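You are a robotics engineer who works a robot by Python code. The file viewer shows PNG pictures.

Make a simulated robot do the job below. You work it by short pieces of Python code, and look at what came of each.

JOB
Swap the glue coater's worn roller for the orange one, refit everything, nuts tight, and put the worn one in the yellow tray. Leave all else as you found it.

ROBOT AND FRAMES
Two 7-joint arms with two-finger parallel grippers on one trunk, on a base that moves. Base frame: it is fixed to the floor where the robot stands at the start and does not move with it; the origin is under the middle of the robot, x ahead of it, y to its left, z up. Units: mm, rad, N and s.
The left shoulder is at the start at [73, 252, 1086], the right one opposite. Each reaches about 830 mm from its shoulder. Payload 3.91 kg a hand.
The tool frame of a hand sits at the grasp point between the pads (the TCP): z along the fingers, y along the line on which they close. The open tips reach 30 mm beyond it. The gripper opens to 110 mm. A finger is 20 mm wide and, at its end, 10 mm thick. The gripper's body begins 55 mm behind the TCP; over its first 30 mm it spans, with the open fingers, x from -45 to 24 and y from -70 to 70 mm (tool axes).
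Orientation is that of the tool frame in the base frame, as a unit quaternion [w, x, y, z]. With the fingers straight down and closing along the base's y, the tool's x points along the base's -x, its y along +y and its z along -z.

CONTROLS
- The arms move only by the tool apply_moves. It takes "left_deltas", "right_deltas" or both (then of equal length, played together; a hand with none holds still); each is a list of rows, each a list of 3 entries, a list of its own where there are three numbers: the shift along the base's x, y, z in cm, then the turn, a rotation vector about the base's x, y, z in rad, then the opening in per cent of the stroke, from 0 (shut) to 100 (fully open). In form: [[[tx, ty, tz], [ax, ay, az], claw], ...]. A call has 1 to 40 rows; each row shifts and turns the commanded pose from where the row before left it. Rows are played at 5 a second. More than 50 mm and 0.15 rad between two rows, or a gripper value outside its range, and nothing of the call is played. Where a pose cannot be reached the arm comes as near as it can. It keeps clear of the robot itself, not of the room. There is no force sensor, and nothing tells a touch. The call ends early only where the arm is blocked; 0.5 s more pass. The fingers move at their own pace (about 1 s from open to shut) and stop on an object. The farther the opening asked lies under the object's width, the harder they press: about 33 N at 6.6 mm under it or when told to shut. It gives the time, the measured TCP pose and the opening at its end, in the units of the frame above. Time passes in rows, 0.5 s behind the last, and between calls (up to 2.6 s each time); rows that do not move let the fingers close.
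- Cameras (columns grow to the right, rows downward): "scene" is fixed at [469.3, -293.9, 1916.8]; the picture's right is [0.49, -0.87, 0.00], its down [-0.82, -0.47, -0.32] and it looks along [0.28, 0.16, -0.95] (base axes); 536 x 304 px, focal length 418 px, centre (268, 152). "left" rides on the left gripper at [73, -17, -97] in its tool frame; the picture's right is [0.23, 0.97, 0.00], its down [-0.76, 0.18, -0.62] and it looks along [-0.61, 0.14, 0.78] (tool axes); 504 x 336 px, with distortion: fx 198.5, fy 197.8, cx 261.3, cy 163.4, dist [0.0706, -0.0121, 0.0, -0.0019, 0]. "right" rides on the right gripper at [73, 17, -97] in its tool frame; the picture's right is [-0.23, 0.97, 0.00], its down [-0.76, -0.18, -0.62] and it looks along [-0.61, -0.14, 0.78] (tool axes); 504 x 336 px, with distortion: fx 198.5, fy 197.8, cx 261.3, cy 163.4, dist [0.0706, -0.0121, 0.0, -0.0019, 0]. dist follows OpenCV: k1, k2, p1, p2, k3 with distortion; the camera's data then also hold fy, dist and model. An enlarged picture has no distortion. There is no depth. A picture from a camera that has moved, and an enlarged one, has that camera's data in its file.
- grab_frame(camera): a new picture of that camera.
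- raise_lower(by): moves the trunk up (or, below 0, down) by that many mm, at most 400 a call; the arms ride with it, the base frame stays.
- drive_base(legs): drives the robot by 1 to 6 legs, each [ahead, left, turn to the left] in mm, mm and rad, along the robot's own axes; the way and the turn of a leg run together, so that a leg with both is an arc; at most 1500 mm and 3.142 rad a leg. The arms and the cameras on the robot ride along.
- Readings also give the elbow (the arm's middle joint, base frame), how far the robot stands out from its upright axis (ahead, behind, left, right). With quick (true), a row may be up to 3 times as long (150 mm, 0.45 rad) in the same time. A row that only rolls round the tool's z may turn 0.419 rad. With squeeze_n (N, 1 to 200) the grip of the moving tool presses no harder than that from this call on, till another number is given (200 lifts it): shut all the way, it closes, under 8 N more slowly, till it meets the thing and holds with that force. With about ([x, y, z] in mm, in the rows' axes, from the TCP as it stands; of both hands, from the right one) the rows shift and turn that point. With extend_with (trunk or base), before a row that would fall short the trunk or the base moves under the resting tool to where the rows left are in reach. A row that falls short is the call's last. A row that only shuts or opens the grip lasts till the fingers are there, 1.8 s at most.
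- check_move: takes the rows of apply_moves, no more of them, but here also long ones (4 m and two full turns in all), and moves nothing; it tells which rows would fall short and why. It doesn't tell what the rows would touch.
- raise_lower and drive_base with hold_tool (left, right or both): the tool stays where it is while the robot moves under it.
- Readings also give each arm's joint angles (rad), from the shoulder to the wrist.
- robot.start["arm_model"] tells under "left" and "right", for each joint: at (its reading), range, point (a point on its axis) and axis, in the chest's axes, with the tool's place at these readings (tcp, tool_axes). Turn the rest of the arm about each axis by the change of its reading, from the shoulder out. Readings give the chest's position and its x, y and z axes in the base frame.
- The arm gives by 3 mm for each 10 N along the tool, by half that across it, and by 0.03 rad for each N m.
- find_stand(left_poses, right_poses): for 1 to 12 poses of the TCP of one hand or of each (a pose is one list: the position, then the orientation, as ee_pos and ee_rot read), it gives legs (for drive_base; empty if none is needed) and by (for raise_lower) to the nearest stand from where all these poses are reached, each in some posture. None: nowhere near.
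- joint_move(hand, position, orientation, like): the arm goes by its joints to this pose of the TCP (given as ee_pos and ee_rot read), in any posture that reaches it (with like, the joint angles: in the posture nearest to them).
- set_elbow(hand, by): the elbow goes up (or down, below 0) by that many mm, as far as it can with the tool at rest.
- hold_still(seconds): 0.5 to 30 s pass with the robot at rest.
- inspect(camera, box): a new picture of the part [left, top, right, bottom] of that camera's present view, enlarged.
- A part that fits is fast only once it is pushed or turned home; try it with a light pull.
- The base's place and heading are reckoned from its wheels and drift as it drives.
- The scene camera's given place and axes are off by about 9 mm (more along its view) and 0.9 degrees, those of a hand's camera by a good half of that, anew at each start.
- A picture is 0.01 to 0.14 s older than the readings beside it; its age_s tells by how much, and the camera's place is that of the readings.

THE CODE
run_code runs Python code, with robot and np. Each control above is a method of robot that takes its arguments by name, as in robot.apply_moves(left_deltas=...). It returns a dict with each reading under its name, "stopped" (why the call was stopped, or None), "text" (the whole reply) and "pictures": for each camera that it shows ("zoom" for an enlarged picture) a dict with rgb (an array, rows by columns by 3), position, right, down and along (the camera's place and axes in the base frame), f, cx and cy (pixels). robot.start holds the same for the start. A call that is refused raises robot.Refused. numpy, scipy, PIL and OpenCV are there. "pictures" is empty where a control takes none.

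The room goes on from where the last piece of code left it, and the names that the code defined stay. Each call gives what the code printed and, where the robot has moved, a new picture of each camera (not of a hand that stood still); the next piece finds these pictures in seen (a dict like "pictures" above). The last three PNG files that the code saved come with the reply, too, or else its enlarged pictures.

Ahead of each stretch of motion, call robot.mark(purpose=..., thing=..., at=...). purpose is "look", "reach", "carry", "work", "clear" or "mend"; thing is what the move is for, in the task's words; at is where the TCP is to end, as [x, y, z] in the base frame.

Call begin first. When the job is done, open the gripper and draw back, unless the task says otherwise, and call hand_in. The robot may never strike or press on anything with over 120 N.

Request:
begin()

```text
The code runs in /workdir/runs/start0.
time_s: 0.0
left_ee_pos: [384.1, 199.7, 1192.7]
left_ee_rot: [0.0, 0.0, 1.0, -0.001]
left_opening: 110.0
left_joint angles: [2.681, 0.738, -1.323, 1.852, -0.93, 2.011, -1.826]
left_elbow: [290.5, 456.0, 1236.6]
right_ee_pos: [481.7, -126.3, 1166.9]
right_ee_rot: [0.0, 0.001, 1.0, 0.0]
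right_opening: 109.8
right_joint angles: [2.519, 0.452, -1.311, 1.511, -1.192, 2.011, -1.946]
right_elbow: [353.7, -370.8, 1218.8]
trunk travel left (down, up): [-350.0, 164.0]
robot x, y, heading: [0.4, -1.2, -0.002]
stands out: [530.0, 306.0, 526.0, 445.0]
chest position: [56.6, -0.2, 1095.3]
chest axes: [[0.8595, 0.0, -0.5112], [0.0, 1.0, 0.0], [0.5112, 0.0, 0.8595]]
at 0 s; pictures: scene, right, left
```

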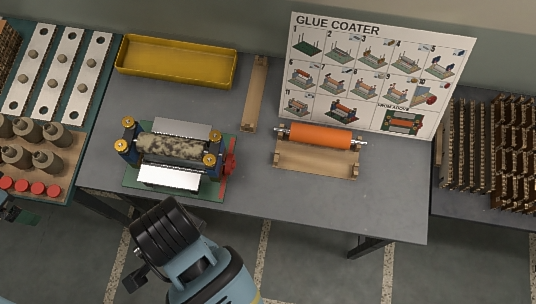

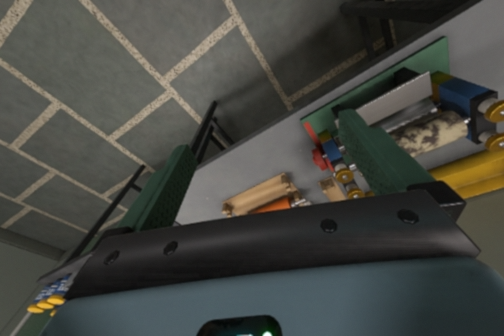

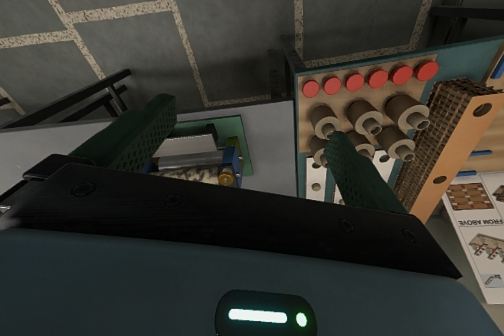

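```python
from PIL import Image
import cv2
print(robot.start.keys())
print(robot.start['arm_model'])
for k,v in robot.start['pictures'].items():
    print(k,{a:b for a,b in v.items() if a!='rgb'})
def sv(p,name):
    Image.fromarray(p['rgb']).save(name)
r=robot.inspect(camera='scene',box=[280,5,480,145]); p=r['pictures']['zoom']; print(p['rgb'].shape,{a:b for a,b in p.items() if a!='rgb'}); sv(p,'a.png')
r=robot.inspect(camera='scene',box=[105,100,255,215]); p=r['pictures']['zoom']; sv(p,'b.png')
r=robot.inspect(camera='scene',box=[230,45,380,190]); p=r['pictures']['zoom']; sv(p,'c.png')
```

```text
dict_keys(['stopped', 'text', 'time_s', 'left_ee_pos', 'left_ee_rot', 'left_opening', 'left_joint angles', 'left_elbow', 'right_ee_pos', 'right_ee_rot', 'right_opening', 'right_joint angles', 'right_elbow', 'trunk travel left (down, up)', 'robot x, y, heading', 'stands out', 'chest position', 'chest axes', 'pictures', 'arm_model'])
{'left': {'at': [2.68048, 0.73845, -1.32366, 1.85092, -0.93044, 2.00992, -1.82544], 'range': [[-1.15192, 2.96706], [-0.40143, 2.56563], [-2.56563, 2.56563], [0.03491, 2.51327], [-2.86234, 2.86234], [-2.00713, 2.00713], [-3.00197, 3.00197]], 'point': [[20.0, 182.0, 0.0], [20.0, 252.0, 0.0], [52.8, 319.2, 66.1], [131.6, 454.5, 241.2], [139.5, 381.9, 313.6], [134.8, 199.1, 414.5], [162.9, 199.0, 367.2]], 'axis': [[0.0, -1.0, 0.0], [-0.8956, 0.0, 0.4449], [-0.329, -0.6732, -0.6623], [0.9416, -0.1809, -0.2839], [0.0224, 0.8752, -0.4832], [0.832, 0.2517, 0.4944], [-0.5112, 0.0018, 0.8594]], 'slides': [False, False, False, False, False, False, False], 'tcp': [232.0, 198.8, 251.2], 'tool_axes': [[-0.8594, 0.0002, -0.5112], [0.0011, 1.0, -0.0015], [0.5112, -0.0018, -0.8594]]}, 'right': {'at': [2.51781, 0.45169, -1.31022, 1.51215, -1.19206, 2.00992, -1.94604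], 'range': [[-1.15192, 2.96706], [-0.40143, 2.56563], [-2.56563, 2.56563], [0.03491, 2.51327], [-2.86234, 2.86234], [-2.00713, 2.00713], [-3.00197, 3.00197]], 'point': [[20.0, -182.0, 0.0], [20.0, -252.0, 0.0], [72.5, -295.6, 72.9], [196.0, -371.2, 257.8], [218.3, -303.0, 331.4], [232.5, -127.1, 443.1], [260.6, -127.1, 395.9]], 'axis': [[0.0, -1.0, 0.0], [0.8117, 0.0, -0.584], [0.5255, -0.4365, 0.7303], [-0.85, -0.2319, 0.473], [0.0679, 0.8422, 0.5349], [-0.7996, 0.3665, -0.4757], [0.5112, -0.0002, -0.8595]], 'slides': [False, False, False, False, False, False, False], 'tcp': [329.6, -127.1, 279.8], 'tool_axes': [[-0.8595, 0.0001, -0.5112], [0.0002, 1.0, -0.0002], [0.5112, -0.0002, -0.8595]]}}
scene {'position': array([ 469.3, -293.9, 1916.8]), 'right': array([ 0.4929, -0.8701,  0.    ]), 'down': array([-0.8232, -0.4663, -0.324 ]), 'along': array([ 0.2819,  0.1597, -0.9461]), 'f': 417.6, 'cx': 268.0, 'cy': 152.0, 'age_s': 0.024}
right {'position': array([ 409.3, -109. , 1266.8]), 'right': array([ 0.2265,  0.974 , -0.0017]), 'down': array([ 0.763 , -0.1763,  0.6219]), 'along': array([ 0.6054, -0.1421, -0.7831]), 'f': 198.5, 'cx': 261.3, 'cy': 163.4, 'fy': 197.8, 'dist': array([ 0.0706, -0.0121,  0.    , -0.0019,  0.    ]), 'model': 'radial', 'age_s': 0.027}
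left {'position': array([ 311.7,  181.1, 1290.9]), 'right': array([-0.2276,  0.9738, -0.001 ]), 'down': array([0.7612, 0.1785, 0.6236]), 'along': array([ 0.6074,  0.1412, -0.7817]), 'f': 198.5, 'cx': 261.3, 'cy': 163.4, 'fy': 197.8, 'dist': array([ 0.0706, -0.0121,  0.    , -0.0019,  0.    ]), 'model': 'radial', 'age_s': 0.036}
(304, 536, 3) {'position': array([ 469.3, -293.9, 1916.8]), 'right': array([ 0.4929, -0.8701,  0.    ]), 'down': array([-0.8232, -0.4663, -0.324 ]), 'along': array([ 0.2819,  0.1597, -0.9461]), 'f': 906.8, 'cx': 24.8, 'cy': 319.2, 'age_s': 0.024}
at 0 s; pictures: a.png, b.png, c.png
```

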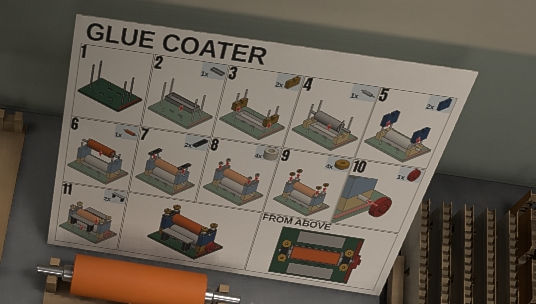

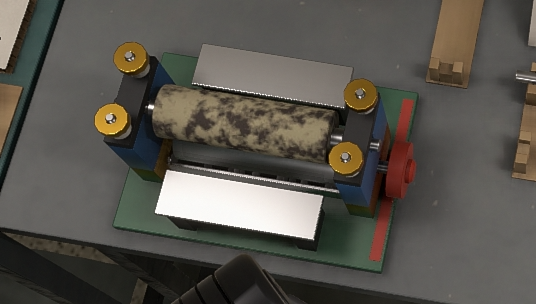

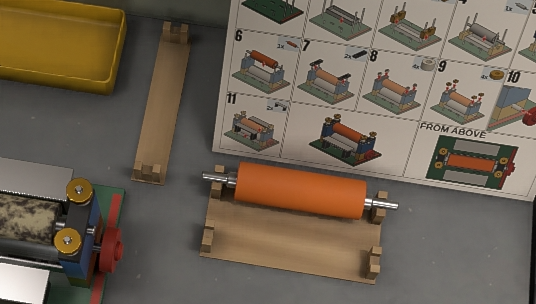

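```python
def zoom(cam,box,name=None,scale=2):
    r=robot.inspect(camera=cam,box=box); p=r['pictures']['zoom']
    if name:
        im=Image.fromarray(p['rgb']); im=im.resize((im.width*scale,im.height*scale),Image.LANCZOS); im.save(name)
    return p
zoom('scene',[283,26,373,77],'a.png')
zoom('scene',[280,56,370,107],'b.png')
zoom('scene',[355,64,445,115],'c.png')
```

```text
at 0 s; pictures: a.png, b.png, c.png
```

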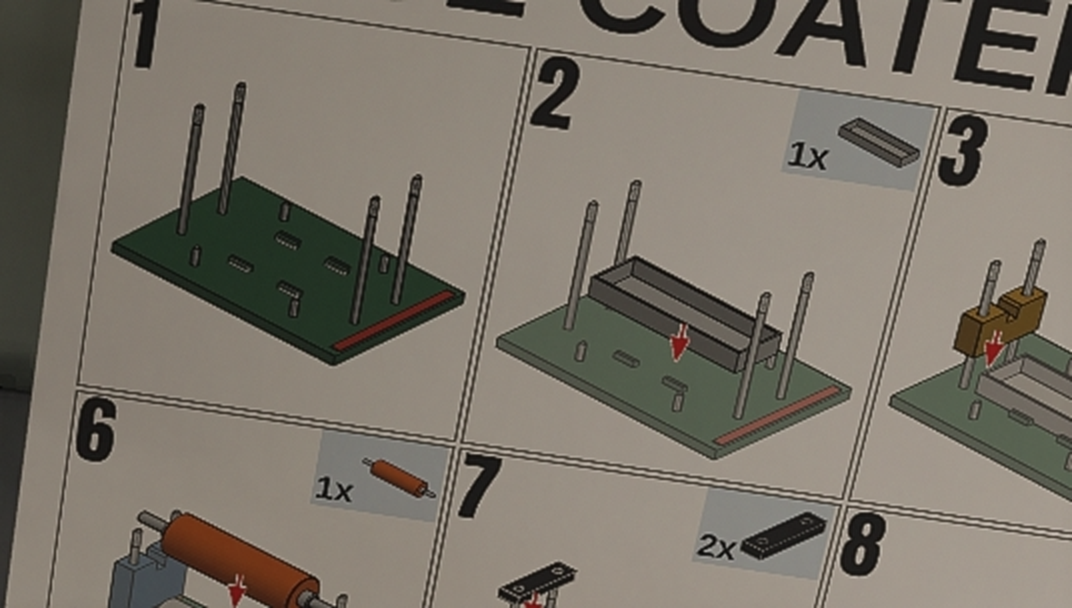

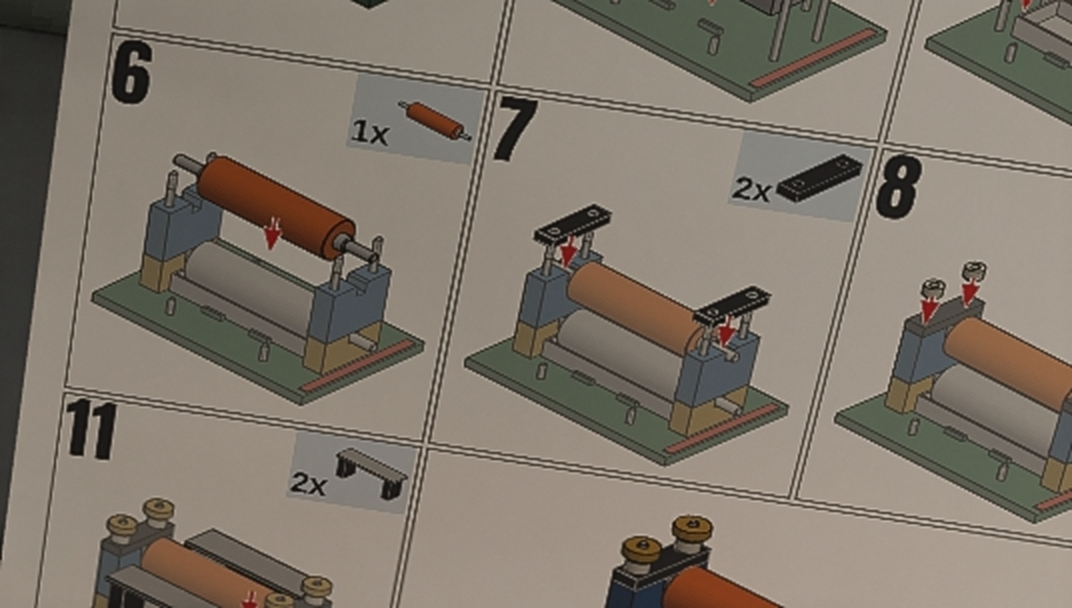

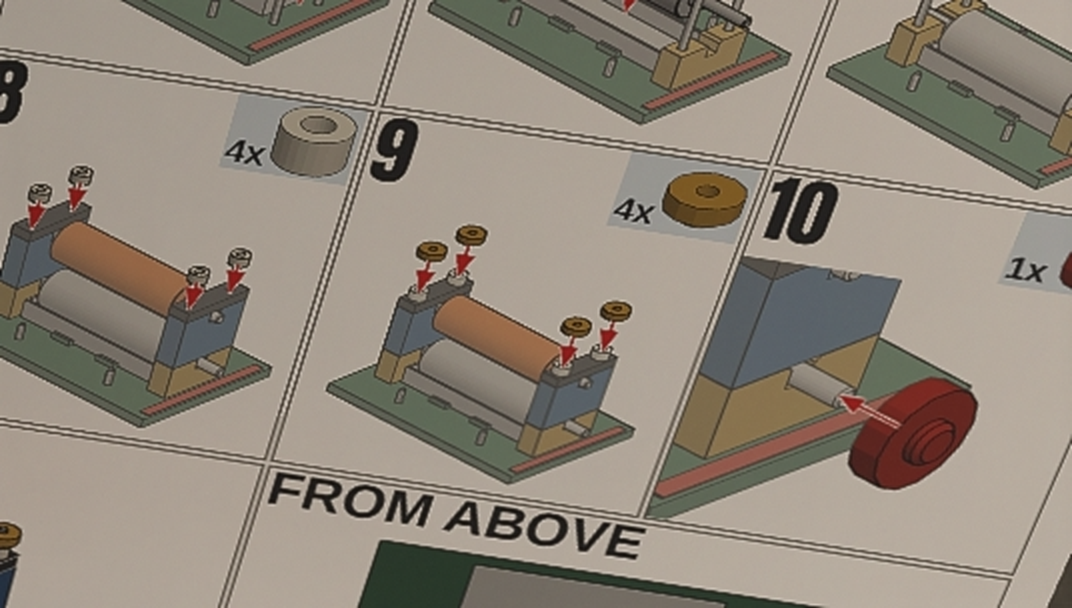

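```python
zoom('scene',[370,36,460,87],'a.png')
zoom('scene',[280,85,370,136],'b.png')
zoom('scene',[355,92,445,143],'c.png')
```

```text
at 0 s; pictures: a.png, b.png, c.png
```

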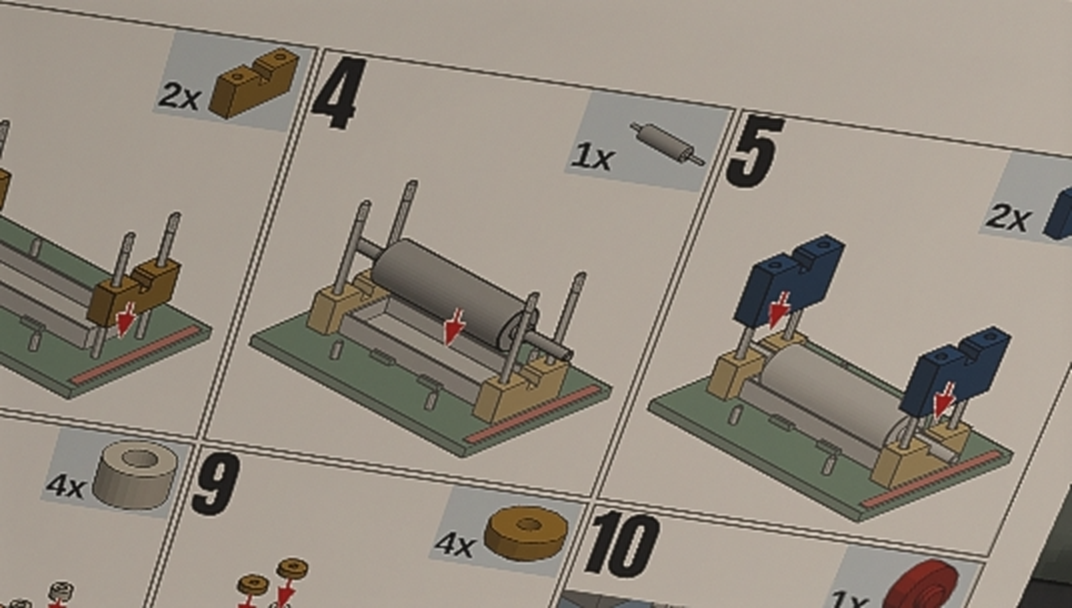

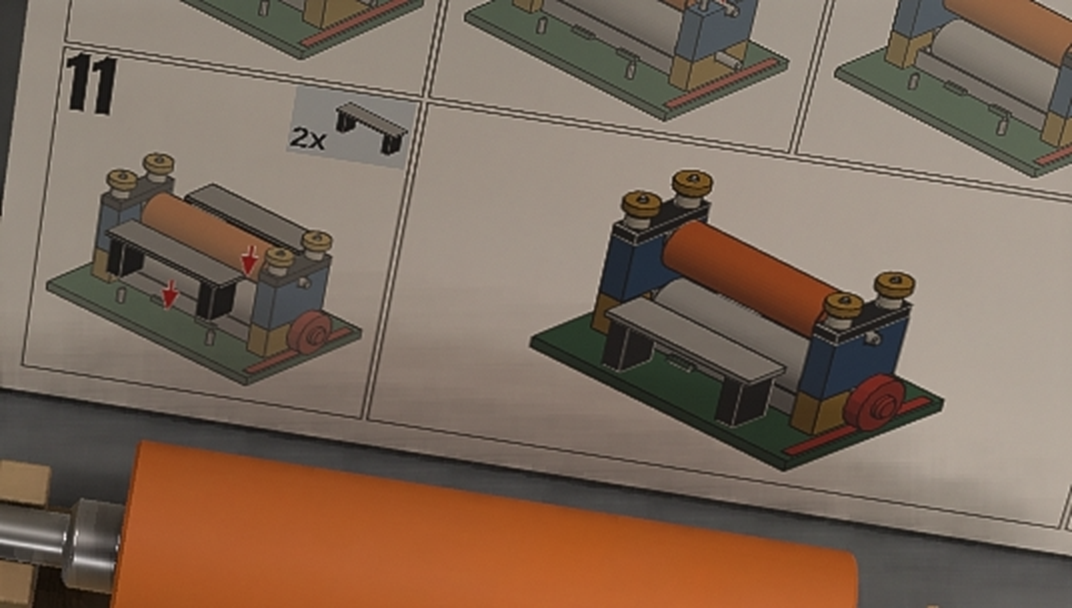

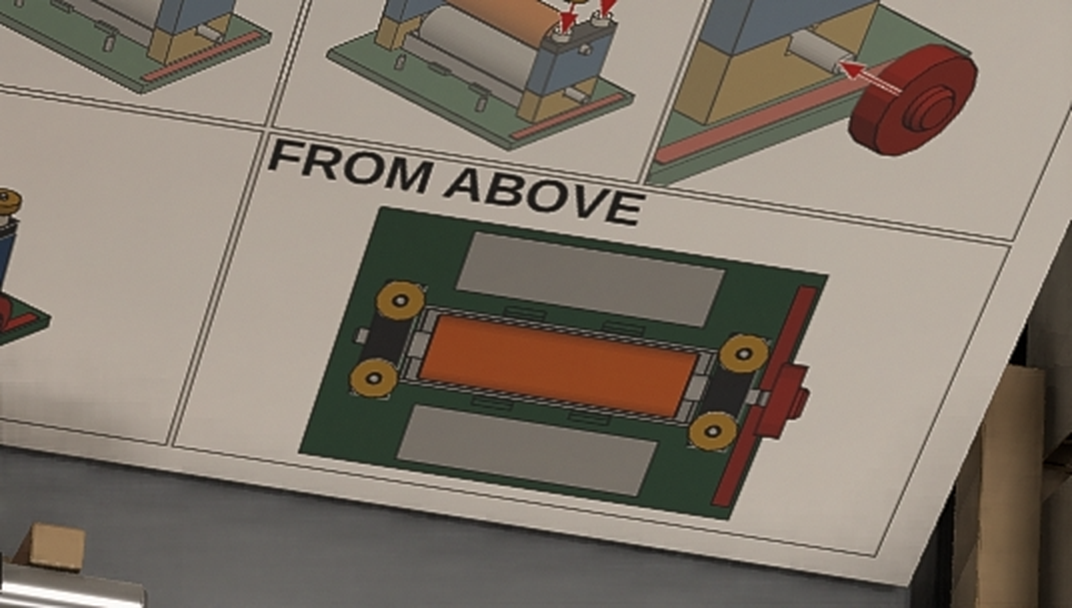

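```python
zoom('scene',[100,110,190,180],'a.png')
zoom('scene',[170,122,260,192],'b.png')
zoom('right',[300,40,504,200],'c.png')
```

```text
at 0 s; pictures: a.png, b.png, c.png
```

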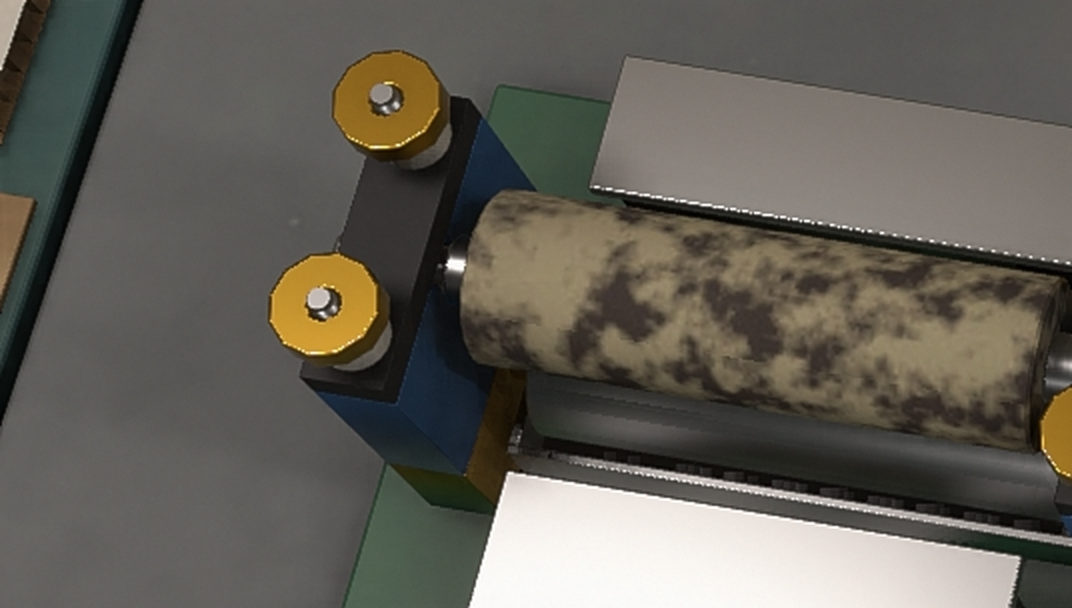

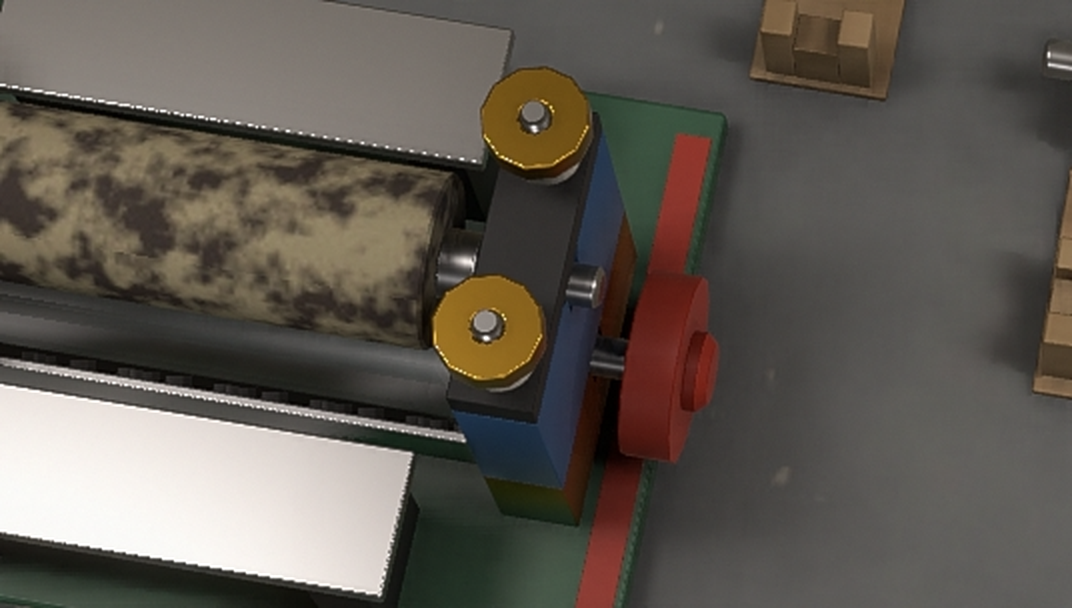

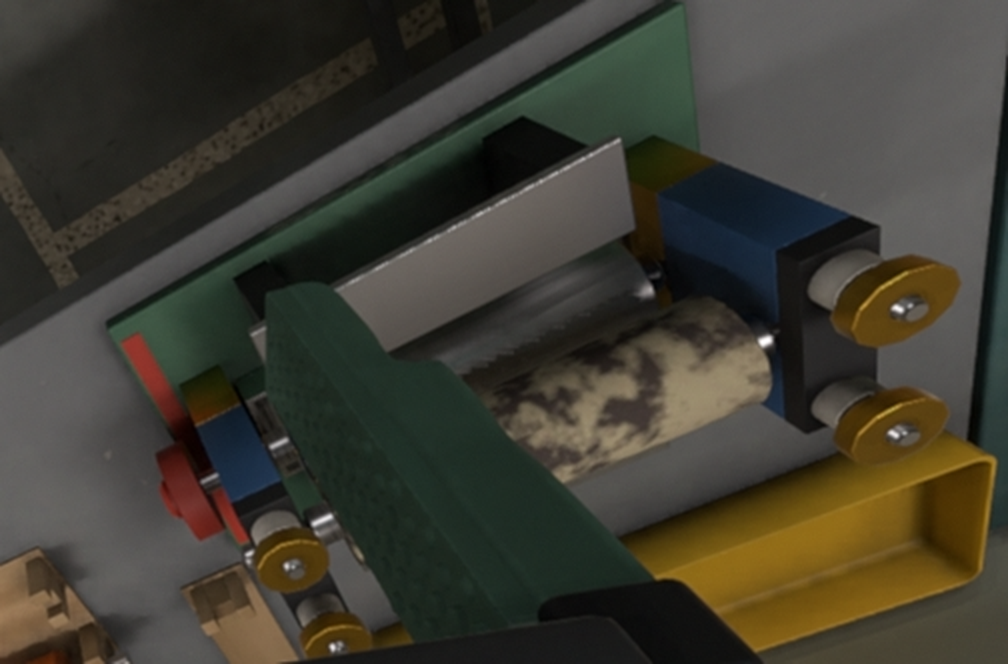

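```python
Z={}
Z['s1']=zoom('scene',[100,110,190,180])
Z['s2']=zoom('scene',[170,122,260,192])
Z['r1']=zoom('right',[420,70,504,170],'a.png')
Z['r2']=zoom('right',[300,120,384,205],'b.png')
Z['l1']=zoom('left',[140,100,270,200],'c.png')
for k,p in Z.items(): print(k,p['rgb'].shape,{a:b for a,b in p.items() if a!='rgb'})
```

```text
s1 (304, 536, 3) {'position': array([ 469.3, -293.9, 1916.8]), 'right': array([ 0.4929, -0.8701,  0.    ]), 'down': array([-0.8232, -0.4663, -0.324 ]), 'along': array([ 0.2819,  0.1597, -0.9461]), 'f': 1813.6, 'cx': 802.2, 'cy': 182.4, 'age_s': 0.024}
s2 (304, 536, 3) {'position': array([ 469.3, -293.9, 1916.8]), 'right': array([ 0.4929, -0.8701,  0.    ]), 'down': array([-0.8232, -0.4663, -0.324 ]), 'along': array([ 0.2819,  0.1597, -0.9461]), 'f': 1813.6, 'cx': 498.2, 'cy': 130.3, 'age_s': 0.024}
r1 (332, 504, 3) {'position': array([ 409.3, -109. , 1266.8]), 'right': array([ 0.2265,  0.974 , -0.0017]), 'down': array([ 0.763 , -0.1763,  0.6219]), 'along': array([ 0.6054, -0.1421, -0.7831]), 'f': 685.3, 'cx': -376.3, 'cy': 309.6, 'age_s': 0.027}
r2 (332, 504, 3) {'position': array([ 409.3, -109. , 1266.8]), 'right': array([ 0.2265,  0.974 , -0.0017]), 'down': array([ 0.763 , -0.1763,  0.6219]), 'along': array([ 0.6054, -0.1421, -0.7831]), 'f': 775.9, 'cx': -58.4, 'cy': 169.2, 'age_s': 0.027}
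l1 (332, 504, 3) {'position': array([ 311.7,  181.1, 1290.9]), 'right': array([-0.2276,  0.9738, -0.001 ]), 'down': array([0.7612, 0.1785, 0.6236]), 'along': array([ 0.6074,  0.1412, -0.7817]), 'f': 659.9, 'cx': 433.7, 'cy': 209.9, 'age_s': 0.036}
at 0 s; pictures: a.png, b.png, c.png
```

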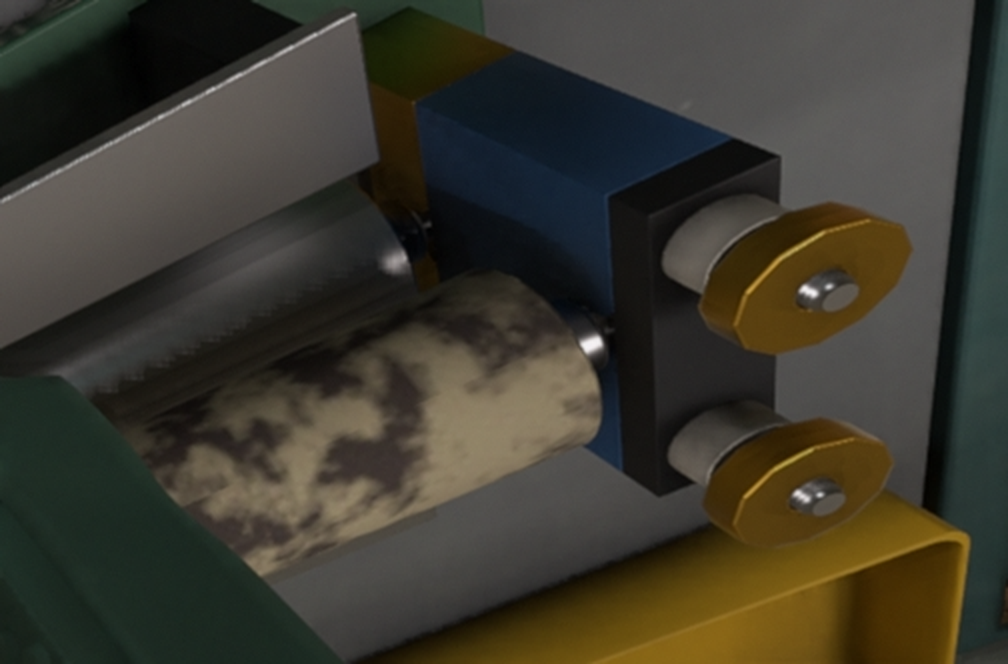

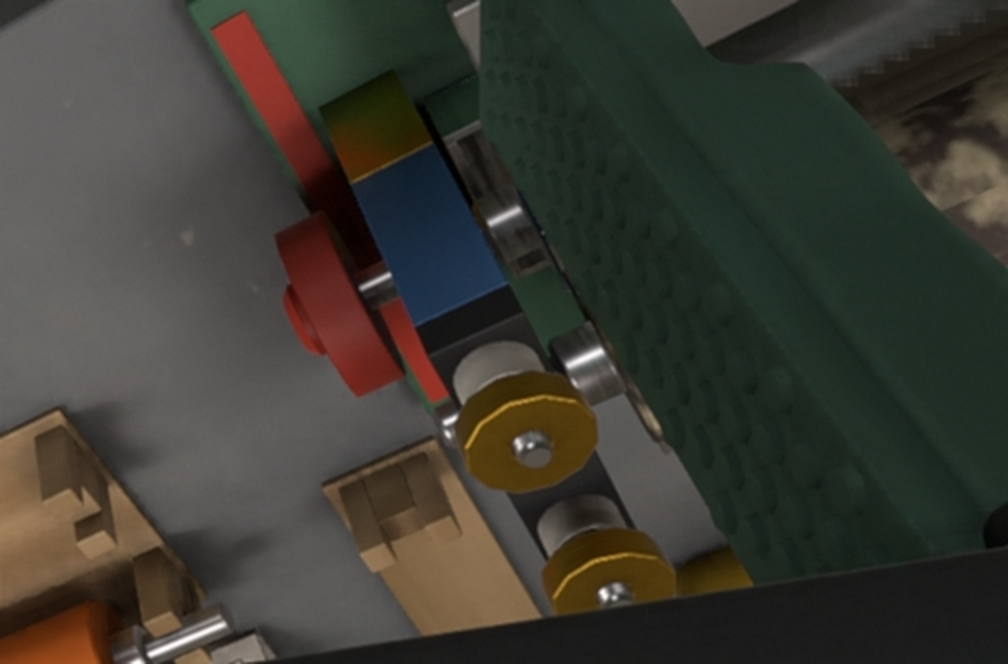

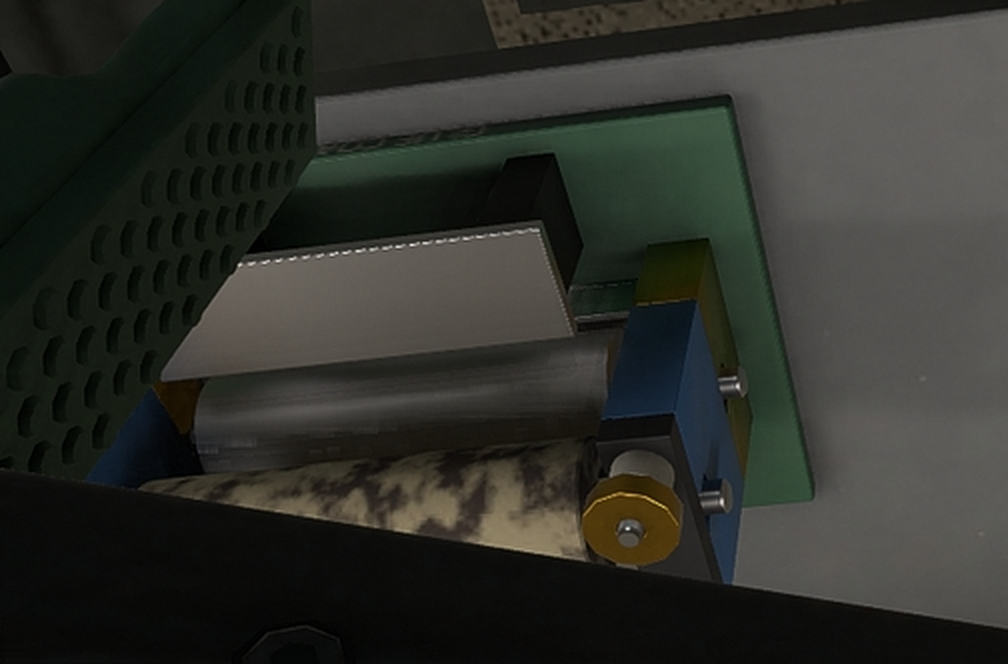

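```python
def ray(p,u,v,s=2):
    u=u/s; v=v/s
    if 'dist' in p and p.get('dist') is not None:
        K=np.array([[p['f'],0,p['cx']],[0,p.get('fy',p['f']),p['cy']],[0,0,1]])
        x,y=cv2.undistortPoints(np.array([[[u,v]]],float),K,np.array(p['dist'],float))[0,0]
    else:
        x=(u-p['cx'])/p['f']; y=(v-p['cy'])/p['f']
    d=np.array(p['right'])*x+np.array(p['down'])*y+np.array(p['along'])
    return np.array(p['position'],float),d/np.linalg.norm(d)
def tri(*rs):
    A=np.zeros((3,3)); b=np.zeros(3)
    for o,d in rs:
        M=np.eye(3)-np.outer(d,d); A+=M; b+=M@o
    X=np.linalg.solve(A,b)
    return X.round(1),[round(float(np.linalg.norm(np.cross(X-o,d))),1) for o,d in rs]
def onz(r,z):
    o,d=r; return (o+d*(z-o[2])/d[2]).round(1)
def proj(p,X,s=2):
    X=np.array(X,float)-p['position']
    x=X@p['right']/(X@p['along']); y=X@p['down']/(X@p['along'])
    if 'dist' in p and p.get('dist') is not None:
        k1,k2,p1,p2,k3=p['dist']; r2=x*x+y*y; k=1+k1*r2+k2*r2*r2+k3*r2**3
        x,y=x*k+2*p1*x*y+p2*(r2+2*x*x), y*k+p1*(r2+2*y*y)+2*p2*x*y
    return np.array([(x*p['f']+p['cx'])*s,(y*p.get('fy',p['f'])+p['cy'])*s])
print('LN',tri(ray(Z['s1'],318,299),ray(Z['r1'],840,296),ray(Z['l1'],630,537)))
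print('LN rl',tri(ray(Z['r1'],840,296),ray(Z['l1'],630,537)))
print('LN sr',tri(ray(Z['s1'],318,299),ray(Z['r1'],840,296)))
print('LN sl',tri(ray(Z['s1'],318,299),ray(Z['l1'],630,537)))
print('LF',tri(ray(Z['s1'],381,93),ray(Z['r1'],826,503)))
print('RN',tri(ray(Z['s2'],484,322),ray(Z['r2'],535,454)))
print('RF',tri(ray(Z['s2'],532,112),ray(Z['r2'],617,603)))
print('bar corner near outer top',tri(ray(Z['r1'],781,156),ray(Z['l1'],674,435),ray(Z['s1'],301,378)))
print('bar corner near inner top',tri(ray(Z['r1'],650,214),ray(Z['l1'],599,438),ray(Z['s1'],385,391)))
print('blue top near inner',tri(ray(Z['r1'],611,195),ray(Z['l1'],601,418)))
print('blue bottom near inner',tri(ray(Z['r1'],417,101),ray(Z['l1'],635,304),ray(Z['s1'],467,473)))
print('block bottom near outer',tri(ray(Z['r1'],410,7),ray(Z['l1'],709,239),ray(Z['s1'],431,505)))
print('spot on table',tri(ray(Z['r1'],686,106),ray(Z['l1'],922,379),ray(Z['s1'],294,221)))
print('spot2 on table',tri(ray(Z['r2'],187,237),ray(Z['s2'],782,476)))
```

```text
LN (array([ 590.9,  170.5, 1010.5]), [5.7, 6.3, 4.1])
LN rl (array([ 596.4,  174.5, 1007.5]), [3.8, 3.8])
LN sr (array([ 585.2,  155.9, 1028.2]), [0.9, 0.9])
LN sl (array([ 589.4,  171.4, 1006. ]), [3.5, 3.5])
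LF (array([ 640.9,  178.5, 1024.7]), [0.0, 0.0])
RN (array([ 654.8,  -31.7, 1026.8]), [5.1, 5.1])
RF (array([ 711. ,  -10.7, 1023.2]), [5.0, 5.0])
bar corner near outer top (array([574.6, 177.2, 980. ]), [6.8, 4.4, 6.7])
bar corner near inner top (array([582.5, 155.4, 979.3]), [7.1, 4.4, 6.5])
blue top near inner (array([587.2, 158.6, 966.8]), [4.1, 4.1])
blue bottom near inner (array([583. , 156. , 903.6]), [7.3, 4.2, 7.2])
block bottom near outer (array([574.4, 176.9, 864.1]), [7.4, 4.3, 7.8])
spot on table (array([629.2, 273.8, 851.6]), [6.6, 4.5, 6.2])
spot2 on table (array([691.4, -88.1, 875.2]), [7.9, 7.9])
at 0 s; pictures: none, as the robot has not moved
```

```python
S0=robot.start['pictures']['scene']
for n,(u,v,z) in dict(tabFL=(75,186,850),tabFR=(428,245,850),tabBL=(122,32,850),trayFL=(115,68,890),trayFR=(234,88,890),trayBR=(238,49,890),trayBL=(124,34,890),
   rollL=(276,130,895),rollR=(366,145,895),rackFL=(273,168,855),rackFR=(358,179,855),stripN=(249,131,855),stripF=(262,55,855),boardBL=(280,118,850),boardBR=(431,141,850),
   plateFL=(123,186,860),plateFR=(224,203,860),plateBR=(237,135,860)).items():
    print(n,onz(ray(S0,u,v,1),z))
Z['s3']=zoom('scene',[100,20,280,140],'a.png')
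Z['s4']=zoom('scene',[255,105,385,195],'b.png')
Z['s5']=zoom('scene',[40,130,460,304],'c.png')
```

```text
tabFL [455.1 280.8 850. ]
tabFR [ 770.4 -584.6  850. ]
tabBL [902.2 453.9 850. ]
trayFL [780.4 373.1 890. ]
trayFR [890.7  52.  890. ]
trayBR [1002.2  105.8  890. ]
trayBL [883.3 416.8 890. ]
rollL [ 837.4 -109.6  895. ]
rollR [ 916.1 -333.7  895. ]
rackFL [ 753.2 -148.3  855. ]
rackFR [ 837.  -357.6  855. ]
stripN [812.9 -39.5 855. ]
stripF [1037.5   48.1  855. ]
boardBL [890.5 -93.6 850. ]
boardBR [1033.6 -484.6  850. ]
plateFL [516.8 166.7 860. ]
plateFR [608.1 -85.4 860. ]
plateBR [785.1 -18.3 860. ]
at 0 s; pictures: a.png, b.png, c.png
```

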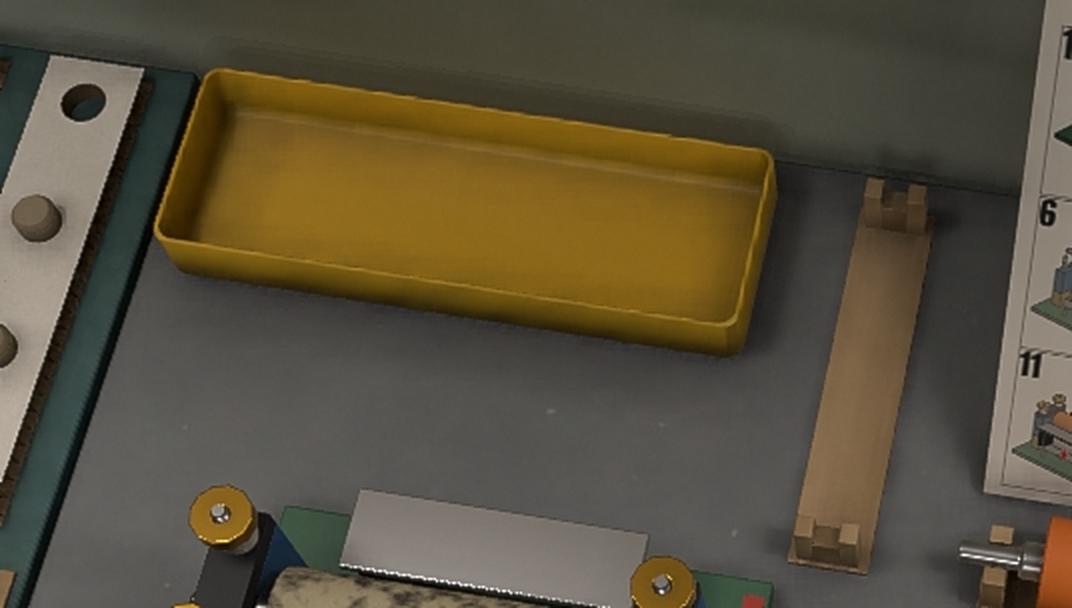

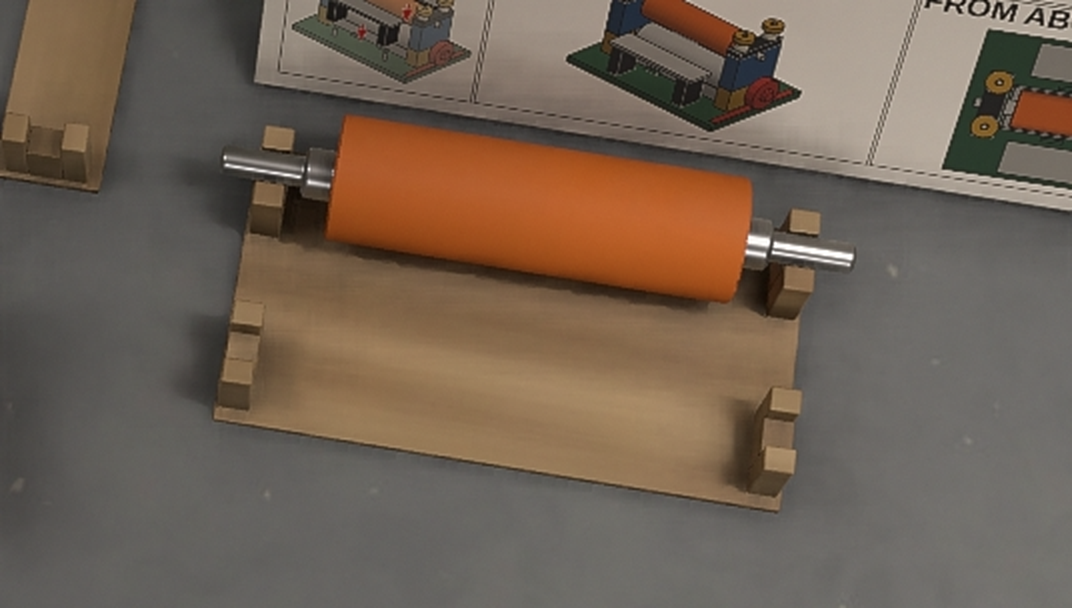

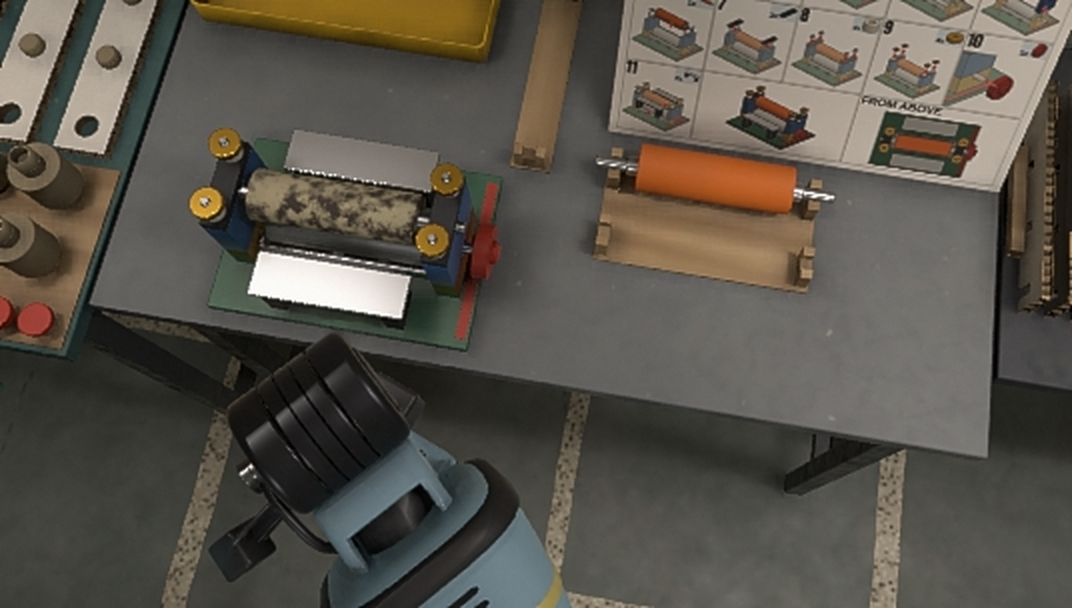

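```python
from scipy.spatial.transform import Rotation as Rot
TH=np.radians(20.0)
def Rz(t): return Rot.from_rotvec([0,0,t]).as_matrix()
R0=np.diag([-1.,1,-1])
def T2B(a,l,z): return Rz(TH)@np.array([a,l,z],float)
def B2T(p): return Rz(-TH)@np.array(p,float)
def ori(yaw,lean=0.,roll=0.):
    # yaw relative to table; lean>0: fingers point away from robot
    return Rz(TH)@Rot.from_rotvec([roll,0,0]).as_matrix()@Rot.from_rotvec([0,-lean,0]).as_matrix()@Rz(yaw)@R0
def quat(R):
    q=Rot.from_matrix(R).as_quat(); return [float(q[3]),float(q[0]),float(q[1]),float(q[2])]
def mat(q): return Rot.from_quat([q[1],q[2],q[3],q[0]]).as_matrix()
def pose(a,l,z,yaw,lean=0): return [float(x) for x in T2B(a,l,z)]+quat(ori(yaw,lean))
for lean in (0,0.35,0.6):
    L=[pose(612,-44,1025,0),pose(673,-44,1025,0),pose(642,-146,975,np.pi/2,lean),pose(910,-82,885,np.pi/2,lean),pose(600,50,882,0)]
    Rr=[pose(612,-248,1025,0),pose(673,-248,1025,0),pose(748,-508,900,-np.pi/2,0.2),pose(580,-400,882,0)]
    r=robot.find_stand(left_poses=L,right_poses=Rr); print(lean,r['text'])
for n,(u,v,z) in dict(tealFR=(66,205,850),tealFL=(0,196,850),legfoot=(128,226,0),foot2=(349,258,0)).items():
    print(n,B2T(onz(ray(S0,u,v,1),z)).round())
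# board lean
print('board top L', [B2T(onz(ray(S0,291,12,1),z)).round() for z in (1050,1100,1150)])
print('board top R', [B2T(onz(ray(S0,476,38,1),z)).round() for z in (1050,1100,1150)])
print('board bot', B2T(onz(ray(S0,280,118,1),850)),B2T(onz(ray(S0,431,141,1),850)))
zoom('left',[150,0,504,110],'a.png'); zoom('right',[0,0,504,200],'b.png')
```

```text
0 legs: [[225.0, 75.0, 0.0]]
by: -100.0
0.35 legs: [[225.0, 75.0, 0.0]]
by: -100.0
0.6 legs: [[225.0, 75.0, 0.0]]
by: 0.0
tealFR [471. 115. 850.]
tealFL [466. 293. 850.]
legfoot [529. 244.   0.]
foot2 [ 554. -767.    0.]
board top L [array([1004., -383., 1050.]), array([ 966., -386., 1100.]), array([ 928., -389., 1150.])]
board top R [array([1004., -836., 1050.]), array([ 966., -813., 1100.]), array([ 928., -790., 1150.])]
board bot [ 804.78319339 -392.52416694  850.        ] [ 805.52333139 -808.88706417  850.        ]
at 0 s; pictures: scene, a.png, b.png
```

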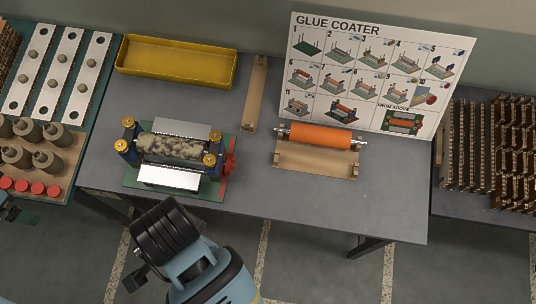

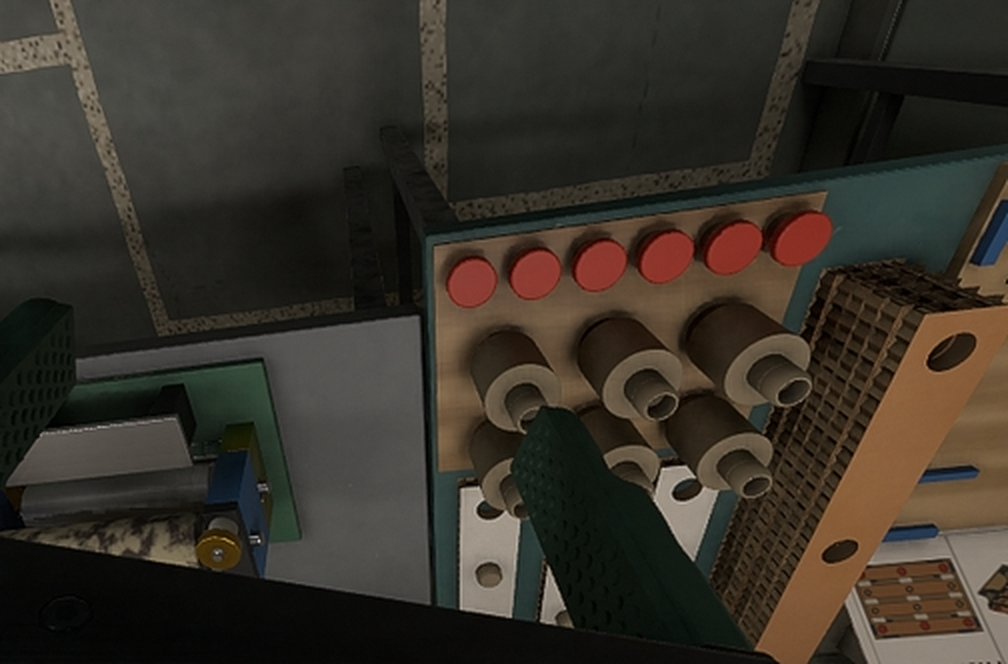

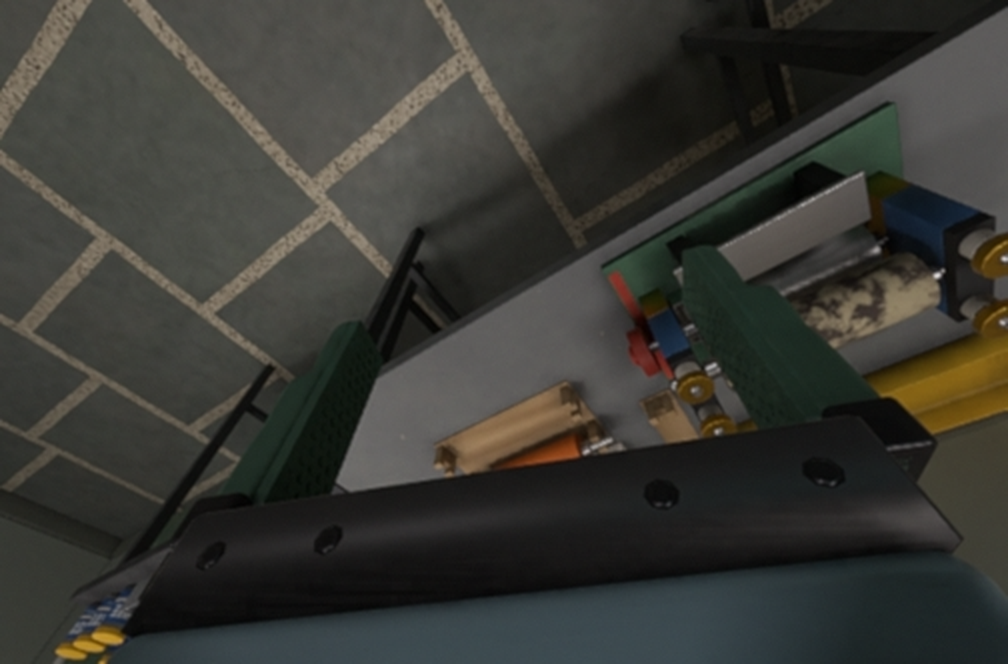

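```python
from scipy.optimize import least_squares
AM=robot.start['arm_model']
def fk_chest(h,q):
    m=AM[h]; R=np.eye(3); t=np.zeros(3); pts=[]
    for i in range(7):
        ax=np.array(m['axis'][i]); ax=ax/np.linalg.norm(ax); p=np.array(m['point'][i])
        pts.append(R@p+t)
        Ri=Rot.from_rotvec(ax*(q[i]-m['at'][i])).as_matrix()
        t=R@(p-Ri@p)+t; R=R@Ri
    return R@np.array(m['tcp'])+t, R@np.array(m['tool_axes']).T, pts
CP=np.array(robot.start['chest position']); CA=np.array(robot.start['chest axes']).T
p,R,_=fk_chest('left',robot.start['left_joint angles']); print(CA@p+CP,(CA@R).round(3))
def ik(h,P,Rt,stand,q0=None,cp=CP,ca=CA):
    a,l,hd=stand; Rb=Rz(TH+hd); ob=T2B(a,l,0)
    rg=np.array(AM[h]['range']); q0=np.clip(np.array(AM[h]['at']) if q0 is None else q0,rg[:,0]+.05,rg[:,1]-.05)
    def f(q):
        p,R,_=fk_chest(h,q); p=Rb@(ca@p+cp)+ob; R=Rb@ca@R
        return np.r_[p-P,200*Rot.from_matrix(R@Rt.T).as_rotvec(),0.5*(q-q0)]
    s=least_squares(f,q0,bounds=(rg[:,0],rg[:,1]))
    return s.x.round(2),round(float(np.linalg.norm(s.fun[:6])),1)
for stand in [(170,-200,0),(200,-220,0)]:
    print(stand)
    for n,h,t in [('LN','left',(612,-44,1025,0,0)),('LNhi','left',(612,-44,1090,0,0)),('LF','left',(673,-44,1025,0,0)),('worn','left',(642,-146,975,np.pi/2,0)),('tray0','left',(905,-82,885,np.pi/2,0)),('tray.35','left',(905,-82,885,np.pi/2,.35)),('tray.6','left',(905,-82,885,np.pi/2,.6)),('park','left',(600,50,882,0,0)),('park2','left',(790,-40,882,0,0)),
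       ('RN','right',(612,-248,1025,0,0)),('RF','right',(673,-248,1025,0,0)),('or','right',(748,-508,900,-np.pi/2,0)),('orin','right',(642,-146,975,-np.pi/2,0)),('park','right',(580,-400,882,0,0))]:
        print(n,ik(h,T2B(*t[:3]),ori(t[3],t[4]),stand))
```

```text
[ 383.96292866  198.55721918 1192.75028853] [[-1.     0.002  0.001]
 [ 0.002  1.    -0.   ]
 [-0.001 -0.    -1.   ]]
(170, -200, 0)
LN (array([ 2.4 ,  0.69, -1.51,  1.98, -1.27,  1.7 , -1.83]), 0.0)
LNhi (array([ 2.5 ,  0.66, -1.46,  1.88, -1.16,  1.81, -1.86]), 0.0)
LF (array([ 2.38,  0.62, -1.55,  1.74, -1.32,  1.71, -2.  ]), 0.0)
worn (array([ 2.43,  0.38, -1.72,  1.77, -1.28,  1.49, -0.21]), 0.0)
tray0 (array([ 2.09, -0.11, -1.54,  0.19, -1.62,  1.48, -1.27]), 23.2)
tray.35 (array([ 2.15,  0.16, -1.77,  0.82, -1.63,  1.18, -0.87]), 0.0)
tray.6 (array([ 2.07,  0.31, -1.64,  1.14, -2.06,  1.1 , -0.6 ]), 0.0)
park (array([ 2.17,  1.01, -1.69,  2.16, -1.58,  1.5 , -1.99]), 0.0)
park2 (array([ 2.16,  0.43, -1.71,  1.25, -1.49,  1.48, -2.32]), 0.0)
RN (array([ 2.33,  0.37, -1.43,  1.82, -1.32,  1.73, -1.66]), 0.0)
RF (array([ 2.31,  0.32, -1.45,  1.58, -1.37,  1.75, -1.85]), 0.0)
or (array([ 2.12,  0.83, -1.57,  1.51, -1.56,  1.58, -0.89]), 0.0)
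orin (array([ 2.34,  0.07, -1.61,  1.5 , -1.34,  1.57, -0.14]), 0.0)
park (array([ 2.07,  0.89, -1.57,  2.21, -1.61,  1.56, -1.81]), 0.0)
(200, -220, 0)
LN (array([ 2.41,  0.78, -1.5 ,  2.1 , -1.24,  1.71, -1.79]), 0.0)
LNhi (array([ 2.52,  0.75, -1.43,  2.  , -1.11,  1.81, -1.81]), 0.0)
LF (array([ 2.39,  0.71, -1.53,  1.88, -1.3 ,  1.72, -1.95]), 0.0)
worn (array([ 2.44,  0.46, -1.71,  1.92, -1.28,  1.48, -0.15]), 0.0)
tray0 (array([ 2.12, -0.03, -1.77,  0.31, -1.37,  1.52, -1.23]), 0.0)
tray.35 (array([ 2.14,  0.32, -1.72,  1.09, -1.73,  1.22, -0.75]), 0.0)
tray.6 (array([ 2.03,  0.43, -1.57,  1.35, -2.14,  1.18, -0.54]), 0.0)
park (array([ 2.18,  1.11, -1.7 ,  2.26, -1.59,  1.5 , -1.99]), 0.0)
park2 (array([ 2.17,  0.54, -1.7 ,  1.44, -1.51,  1.48, -2.25]), 0.0)
RN (array([ 2.34,  0.33, -1.42,  1.88, -1.29,  1.71, -1.55]), 0.0)
RF (array([ 2.32,  0.3 , -1.45,  1.66, -1.35,  1.74, -1.74]), 0.0)
or (array([ 2.12,  0.87, -1.57,  1.66, -1.56,  1.58, -0.77]), 0.0)
orin (array([ 2.36,  0.03, -1.62,  1.56, -1.32,  1.54, -0.05]), 0.0)
park (array([ 2.06,  0.85, -1.57,  2.31, -1.61,  1.57, -1.68]), 0.0)
at 0 s; pictures: none, as the robot has not moved
```

```python
tgt=T2B(180,-170,0)[:2]; th=TH
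V=np.array([[np.sin(th)/th,-(1-np.cos(th))/th],[(1-np.cos(th))/th,np.sin(th)/th]])
leg=np.linalg.solve(V,tgt); print(leg,tgt)
robot.mark(purpose='reach',thing="glue coater's nuts",at=[float(x) for x in T2B(564,30,1193)])
r=robot.drive_base(legs=[[float(leg[0]),float(leg[1]),float(th)]]); print(r['text'])
last=r
```

```text
[ 207.83917029 -136.85439242] [227.28809611 -98.18411973]
time_s: 2.2
left_ee_pos: [516.7, 215.4, 1194.8]
left_ee_rot: [0.0, -0.172, 0.985, -0.001]
left_opening: 110.0
left_joint angles: [2.681, 0.738, -1.323, 1.852, -0.93, 2.011, -1.826]
left_elbow: [345.6, 423.6, 1238.8]
right_ee_pos: [718.8, -58.2, 1168.4]
right_ee_rot: [0.0, -0.172, 0.985, 0.0]
right_opening: 109.8
right_joint angles: [2.519, 0.452, -1.311, 1.511, -1.192, 2.011, -1.946]
right_elbow: [682.1, -328.7, 1217.9]
trunk travel left (down, up): [-350.0, 164.0]
robot x, y, heading: [223.4, -105.2, 0.348]
stands out: [531.0, 306.0, 526.0, 446.0]
chest position: [274.9, -81.8, 1095.8]
chest axes: [[0.8083, 0.2913, -0.5116], [-0.3389, 0.9408, 0.0003], [0.4814, 0.1732, 0.8592]]
at 2 s; pictures: scene, right, left
```

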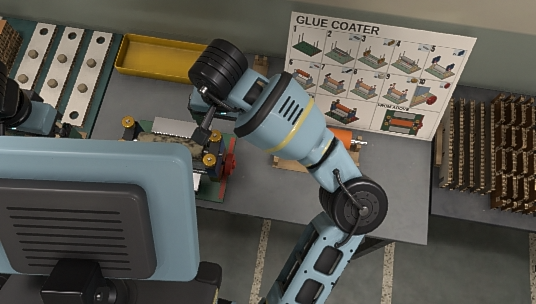

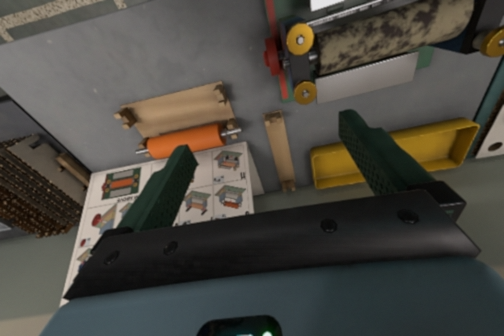

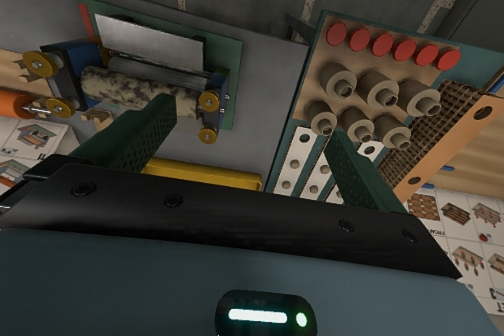

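```python
def zoom(cam,box,name=None,scale=2,key=None):
    r=robot.inspect(camera=cam,box=[int(round(b)) for b in box]); p=dict(r['pictures']['zoom']); p['cam']=cam
    if cam!='scene':
        src=r if cam+'_ee_pos' in r else last
        p['tcp']=np.array(src[cam+'_ee_pos']); p['R']=mat(src[cam+'_ee_rot']); p['open']=src[cam+'_opening']
    if name:
        im=Image.fromarray(p['rgb']); im=im.resize((im.width*scale,im.height*scale),Image.LANCZOS); im.save(name)
    if key: Z[key]=p
    return p
p=zoom('right',[250,15,385,110],'a.png',key='r3')
print(robot.inspect(camera='right',box=[0,0,100,100]).keys())
zoom('left',[150,65,280,150],'b.png',key='l2')
zoom('left',[10,40,140,125],'c.png',key='l3')
for k in ('r3','l2'):
    p=Z[k]; print(p['R'].T@(p['position']-p['tcp']),p['R'].T@p['right'],p['R'].T@p['down'],p['R'].T@p['along'])
```

```text
dict_keys(['stopped', 'text', '3.50 times; it has an f, cx and cy of its own', 'pictures'])
[ 71.01835351  18.24838254 -97.6       ] [-2.27182732e-01  9.73837736e-01  1.00000000e-04] [-0.76166985 -0.17764651 -0.6231    ] [-0.60671655 -0.14159883  0.7822    ]
[ 73.01168822 -17.47972615 -96.04062972] [2.26603067e-01 9.74042321e-01 2.58738760e-04] [-0.76076501  0.17712579 -0.62431201] [-0.60820372  0.14127713  0.78111393]
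at 2 s; pictures: a.png, b.png, c.png
```

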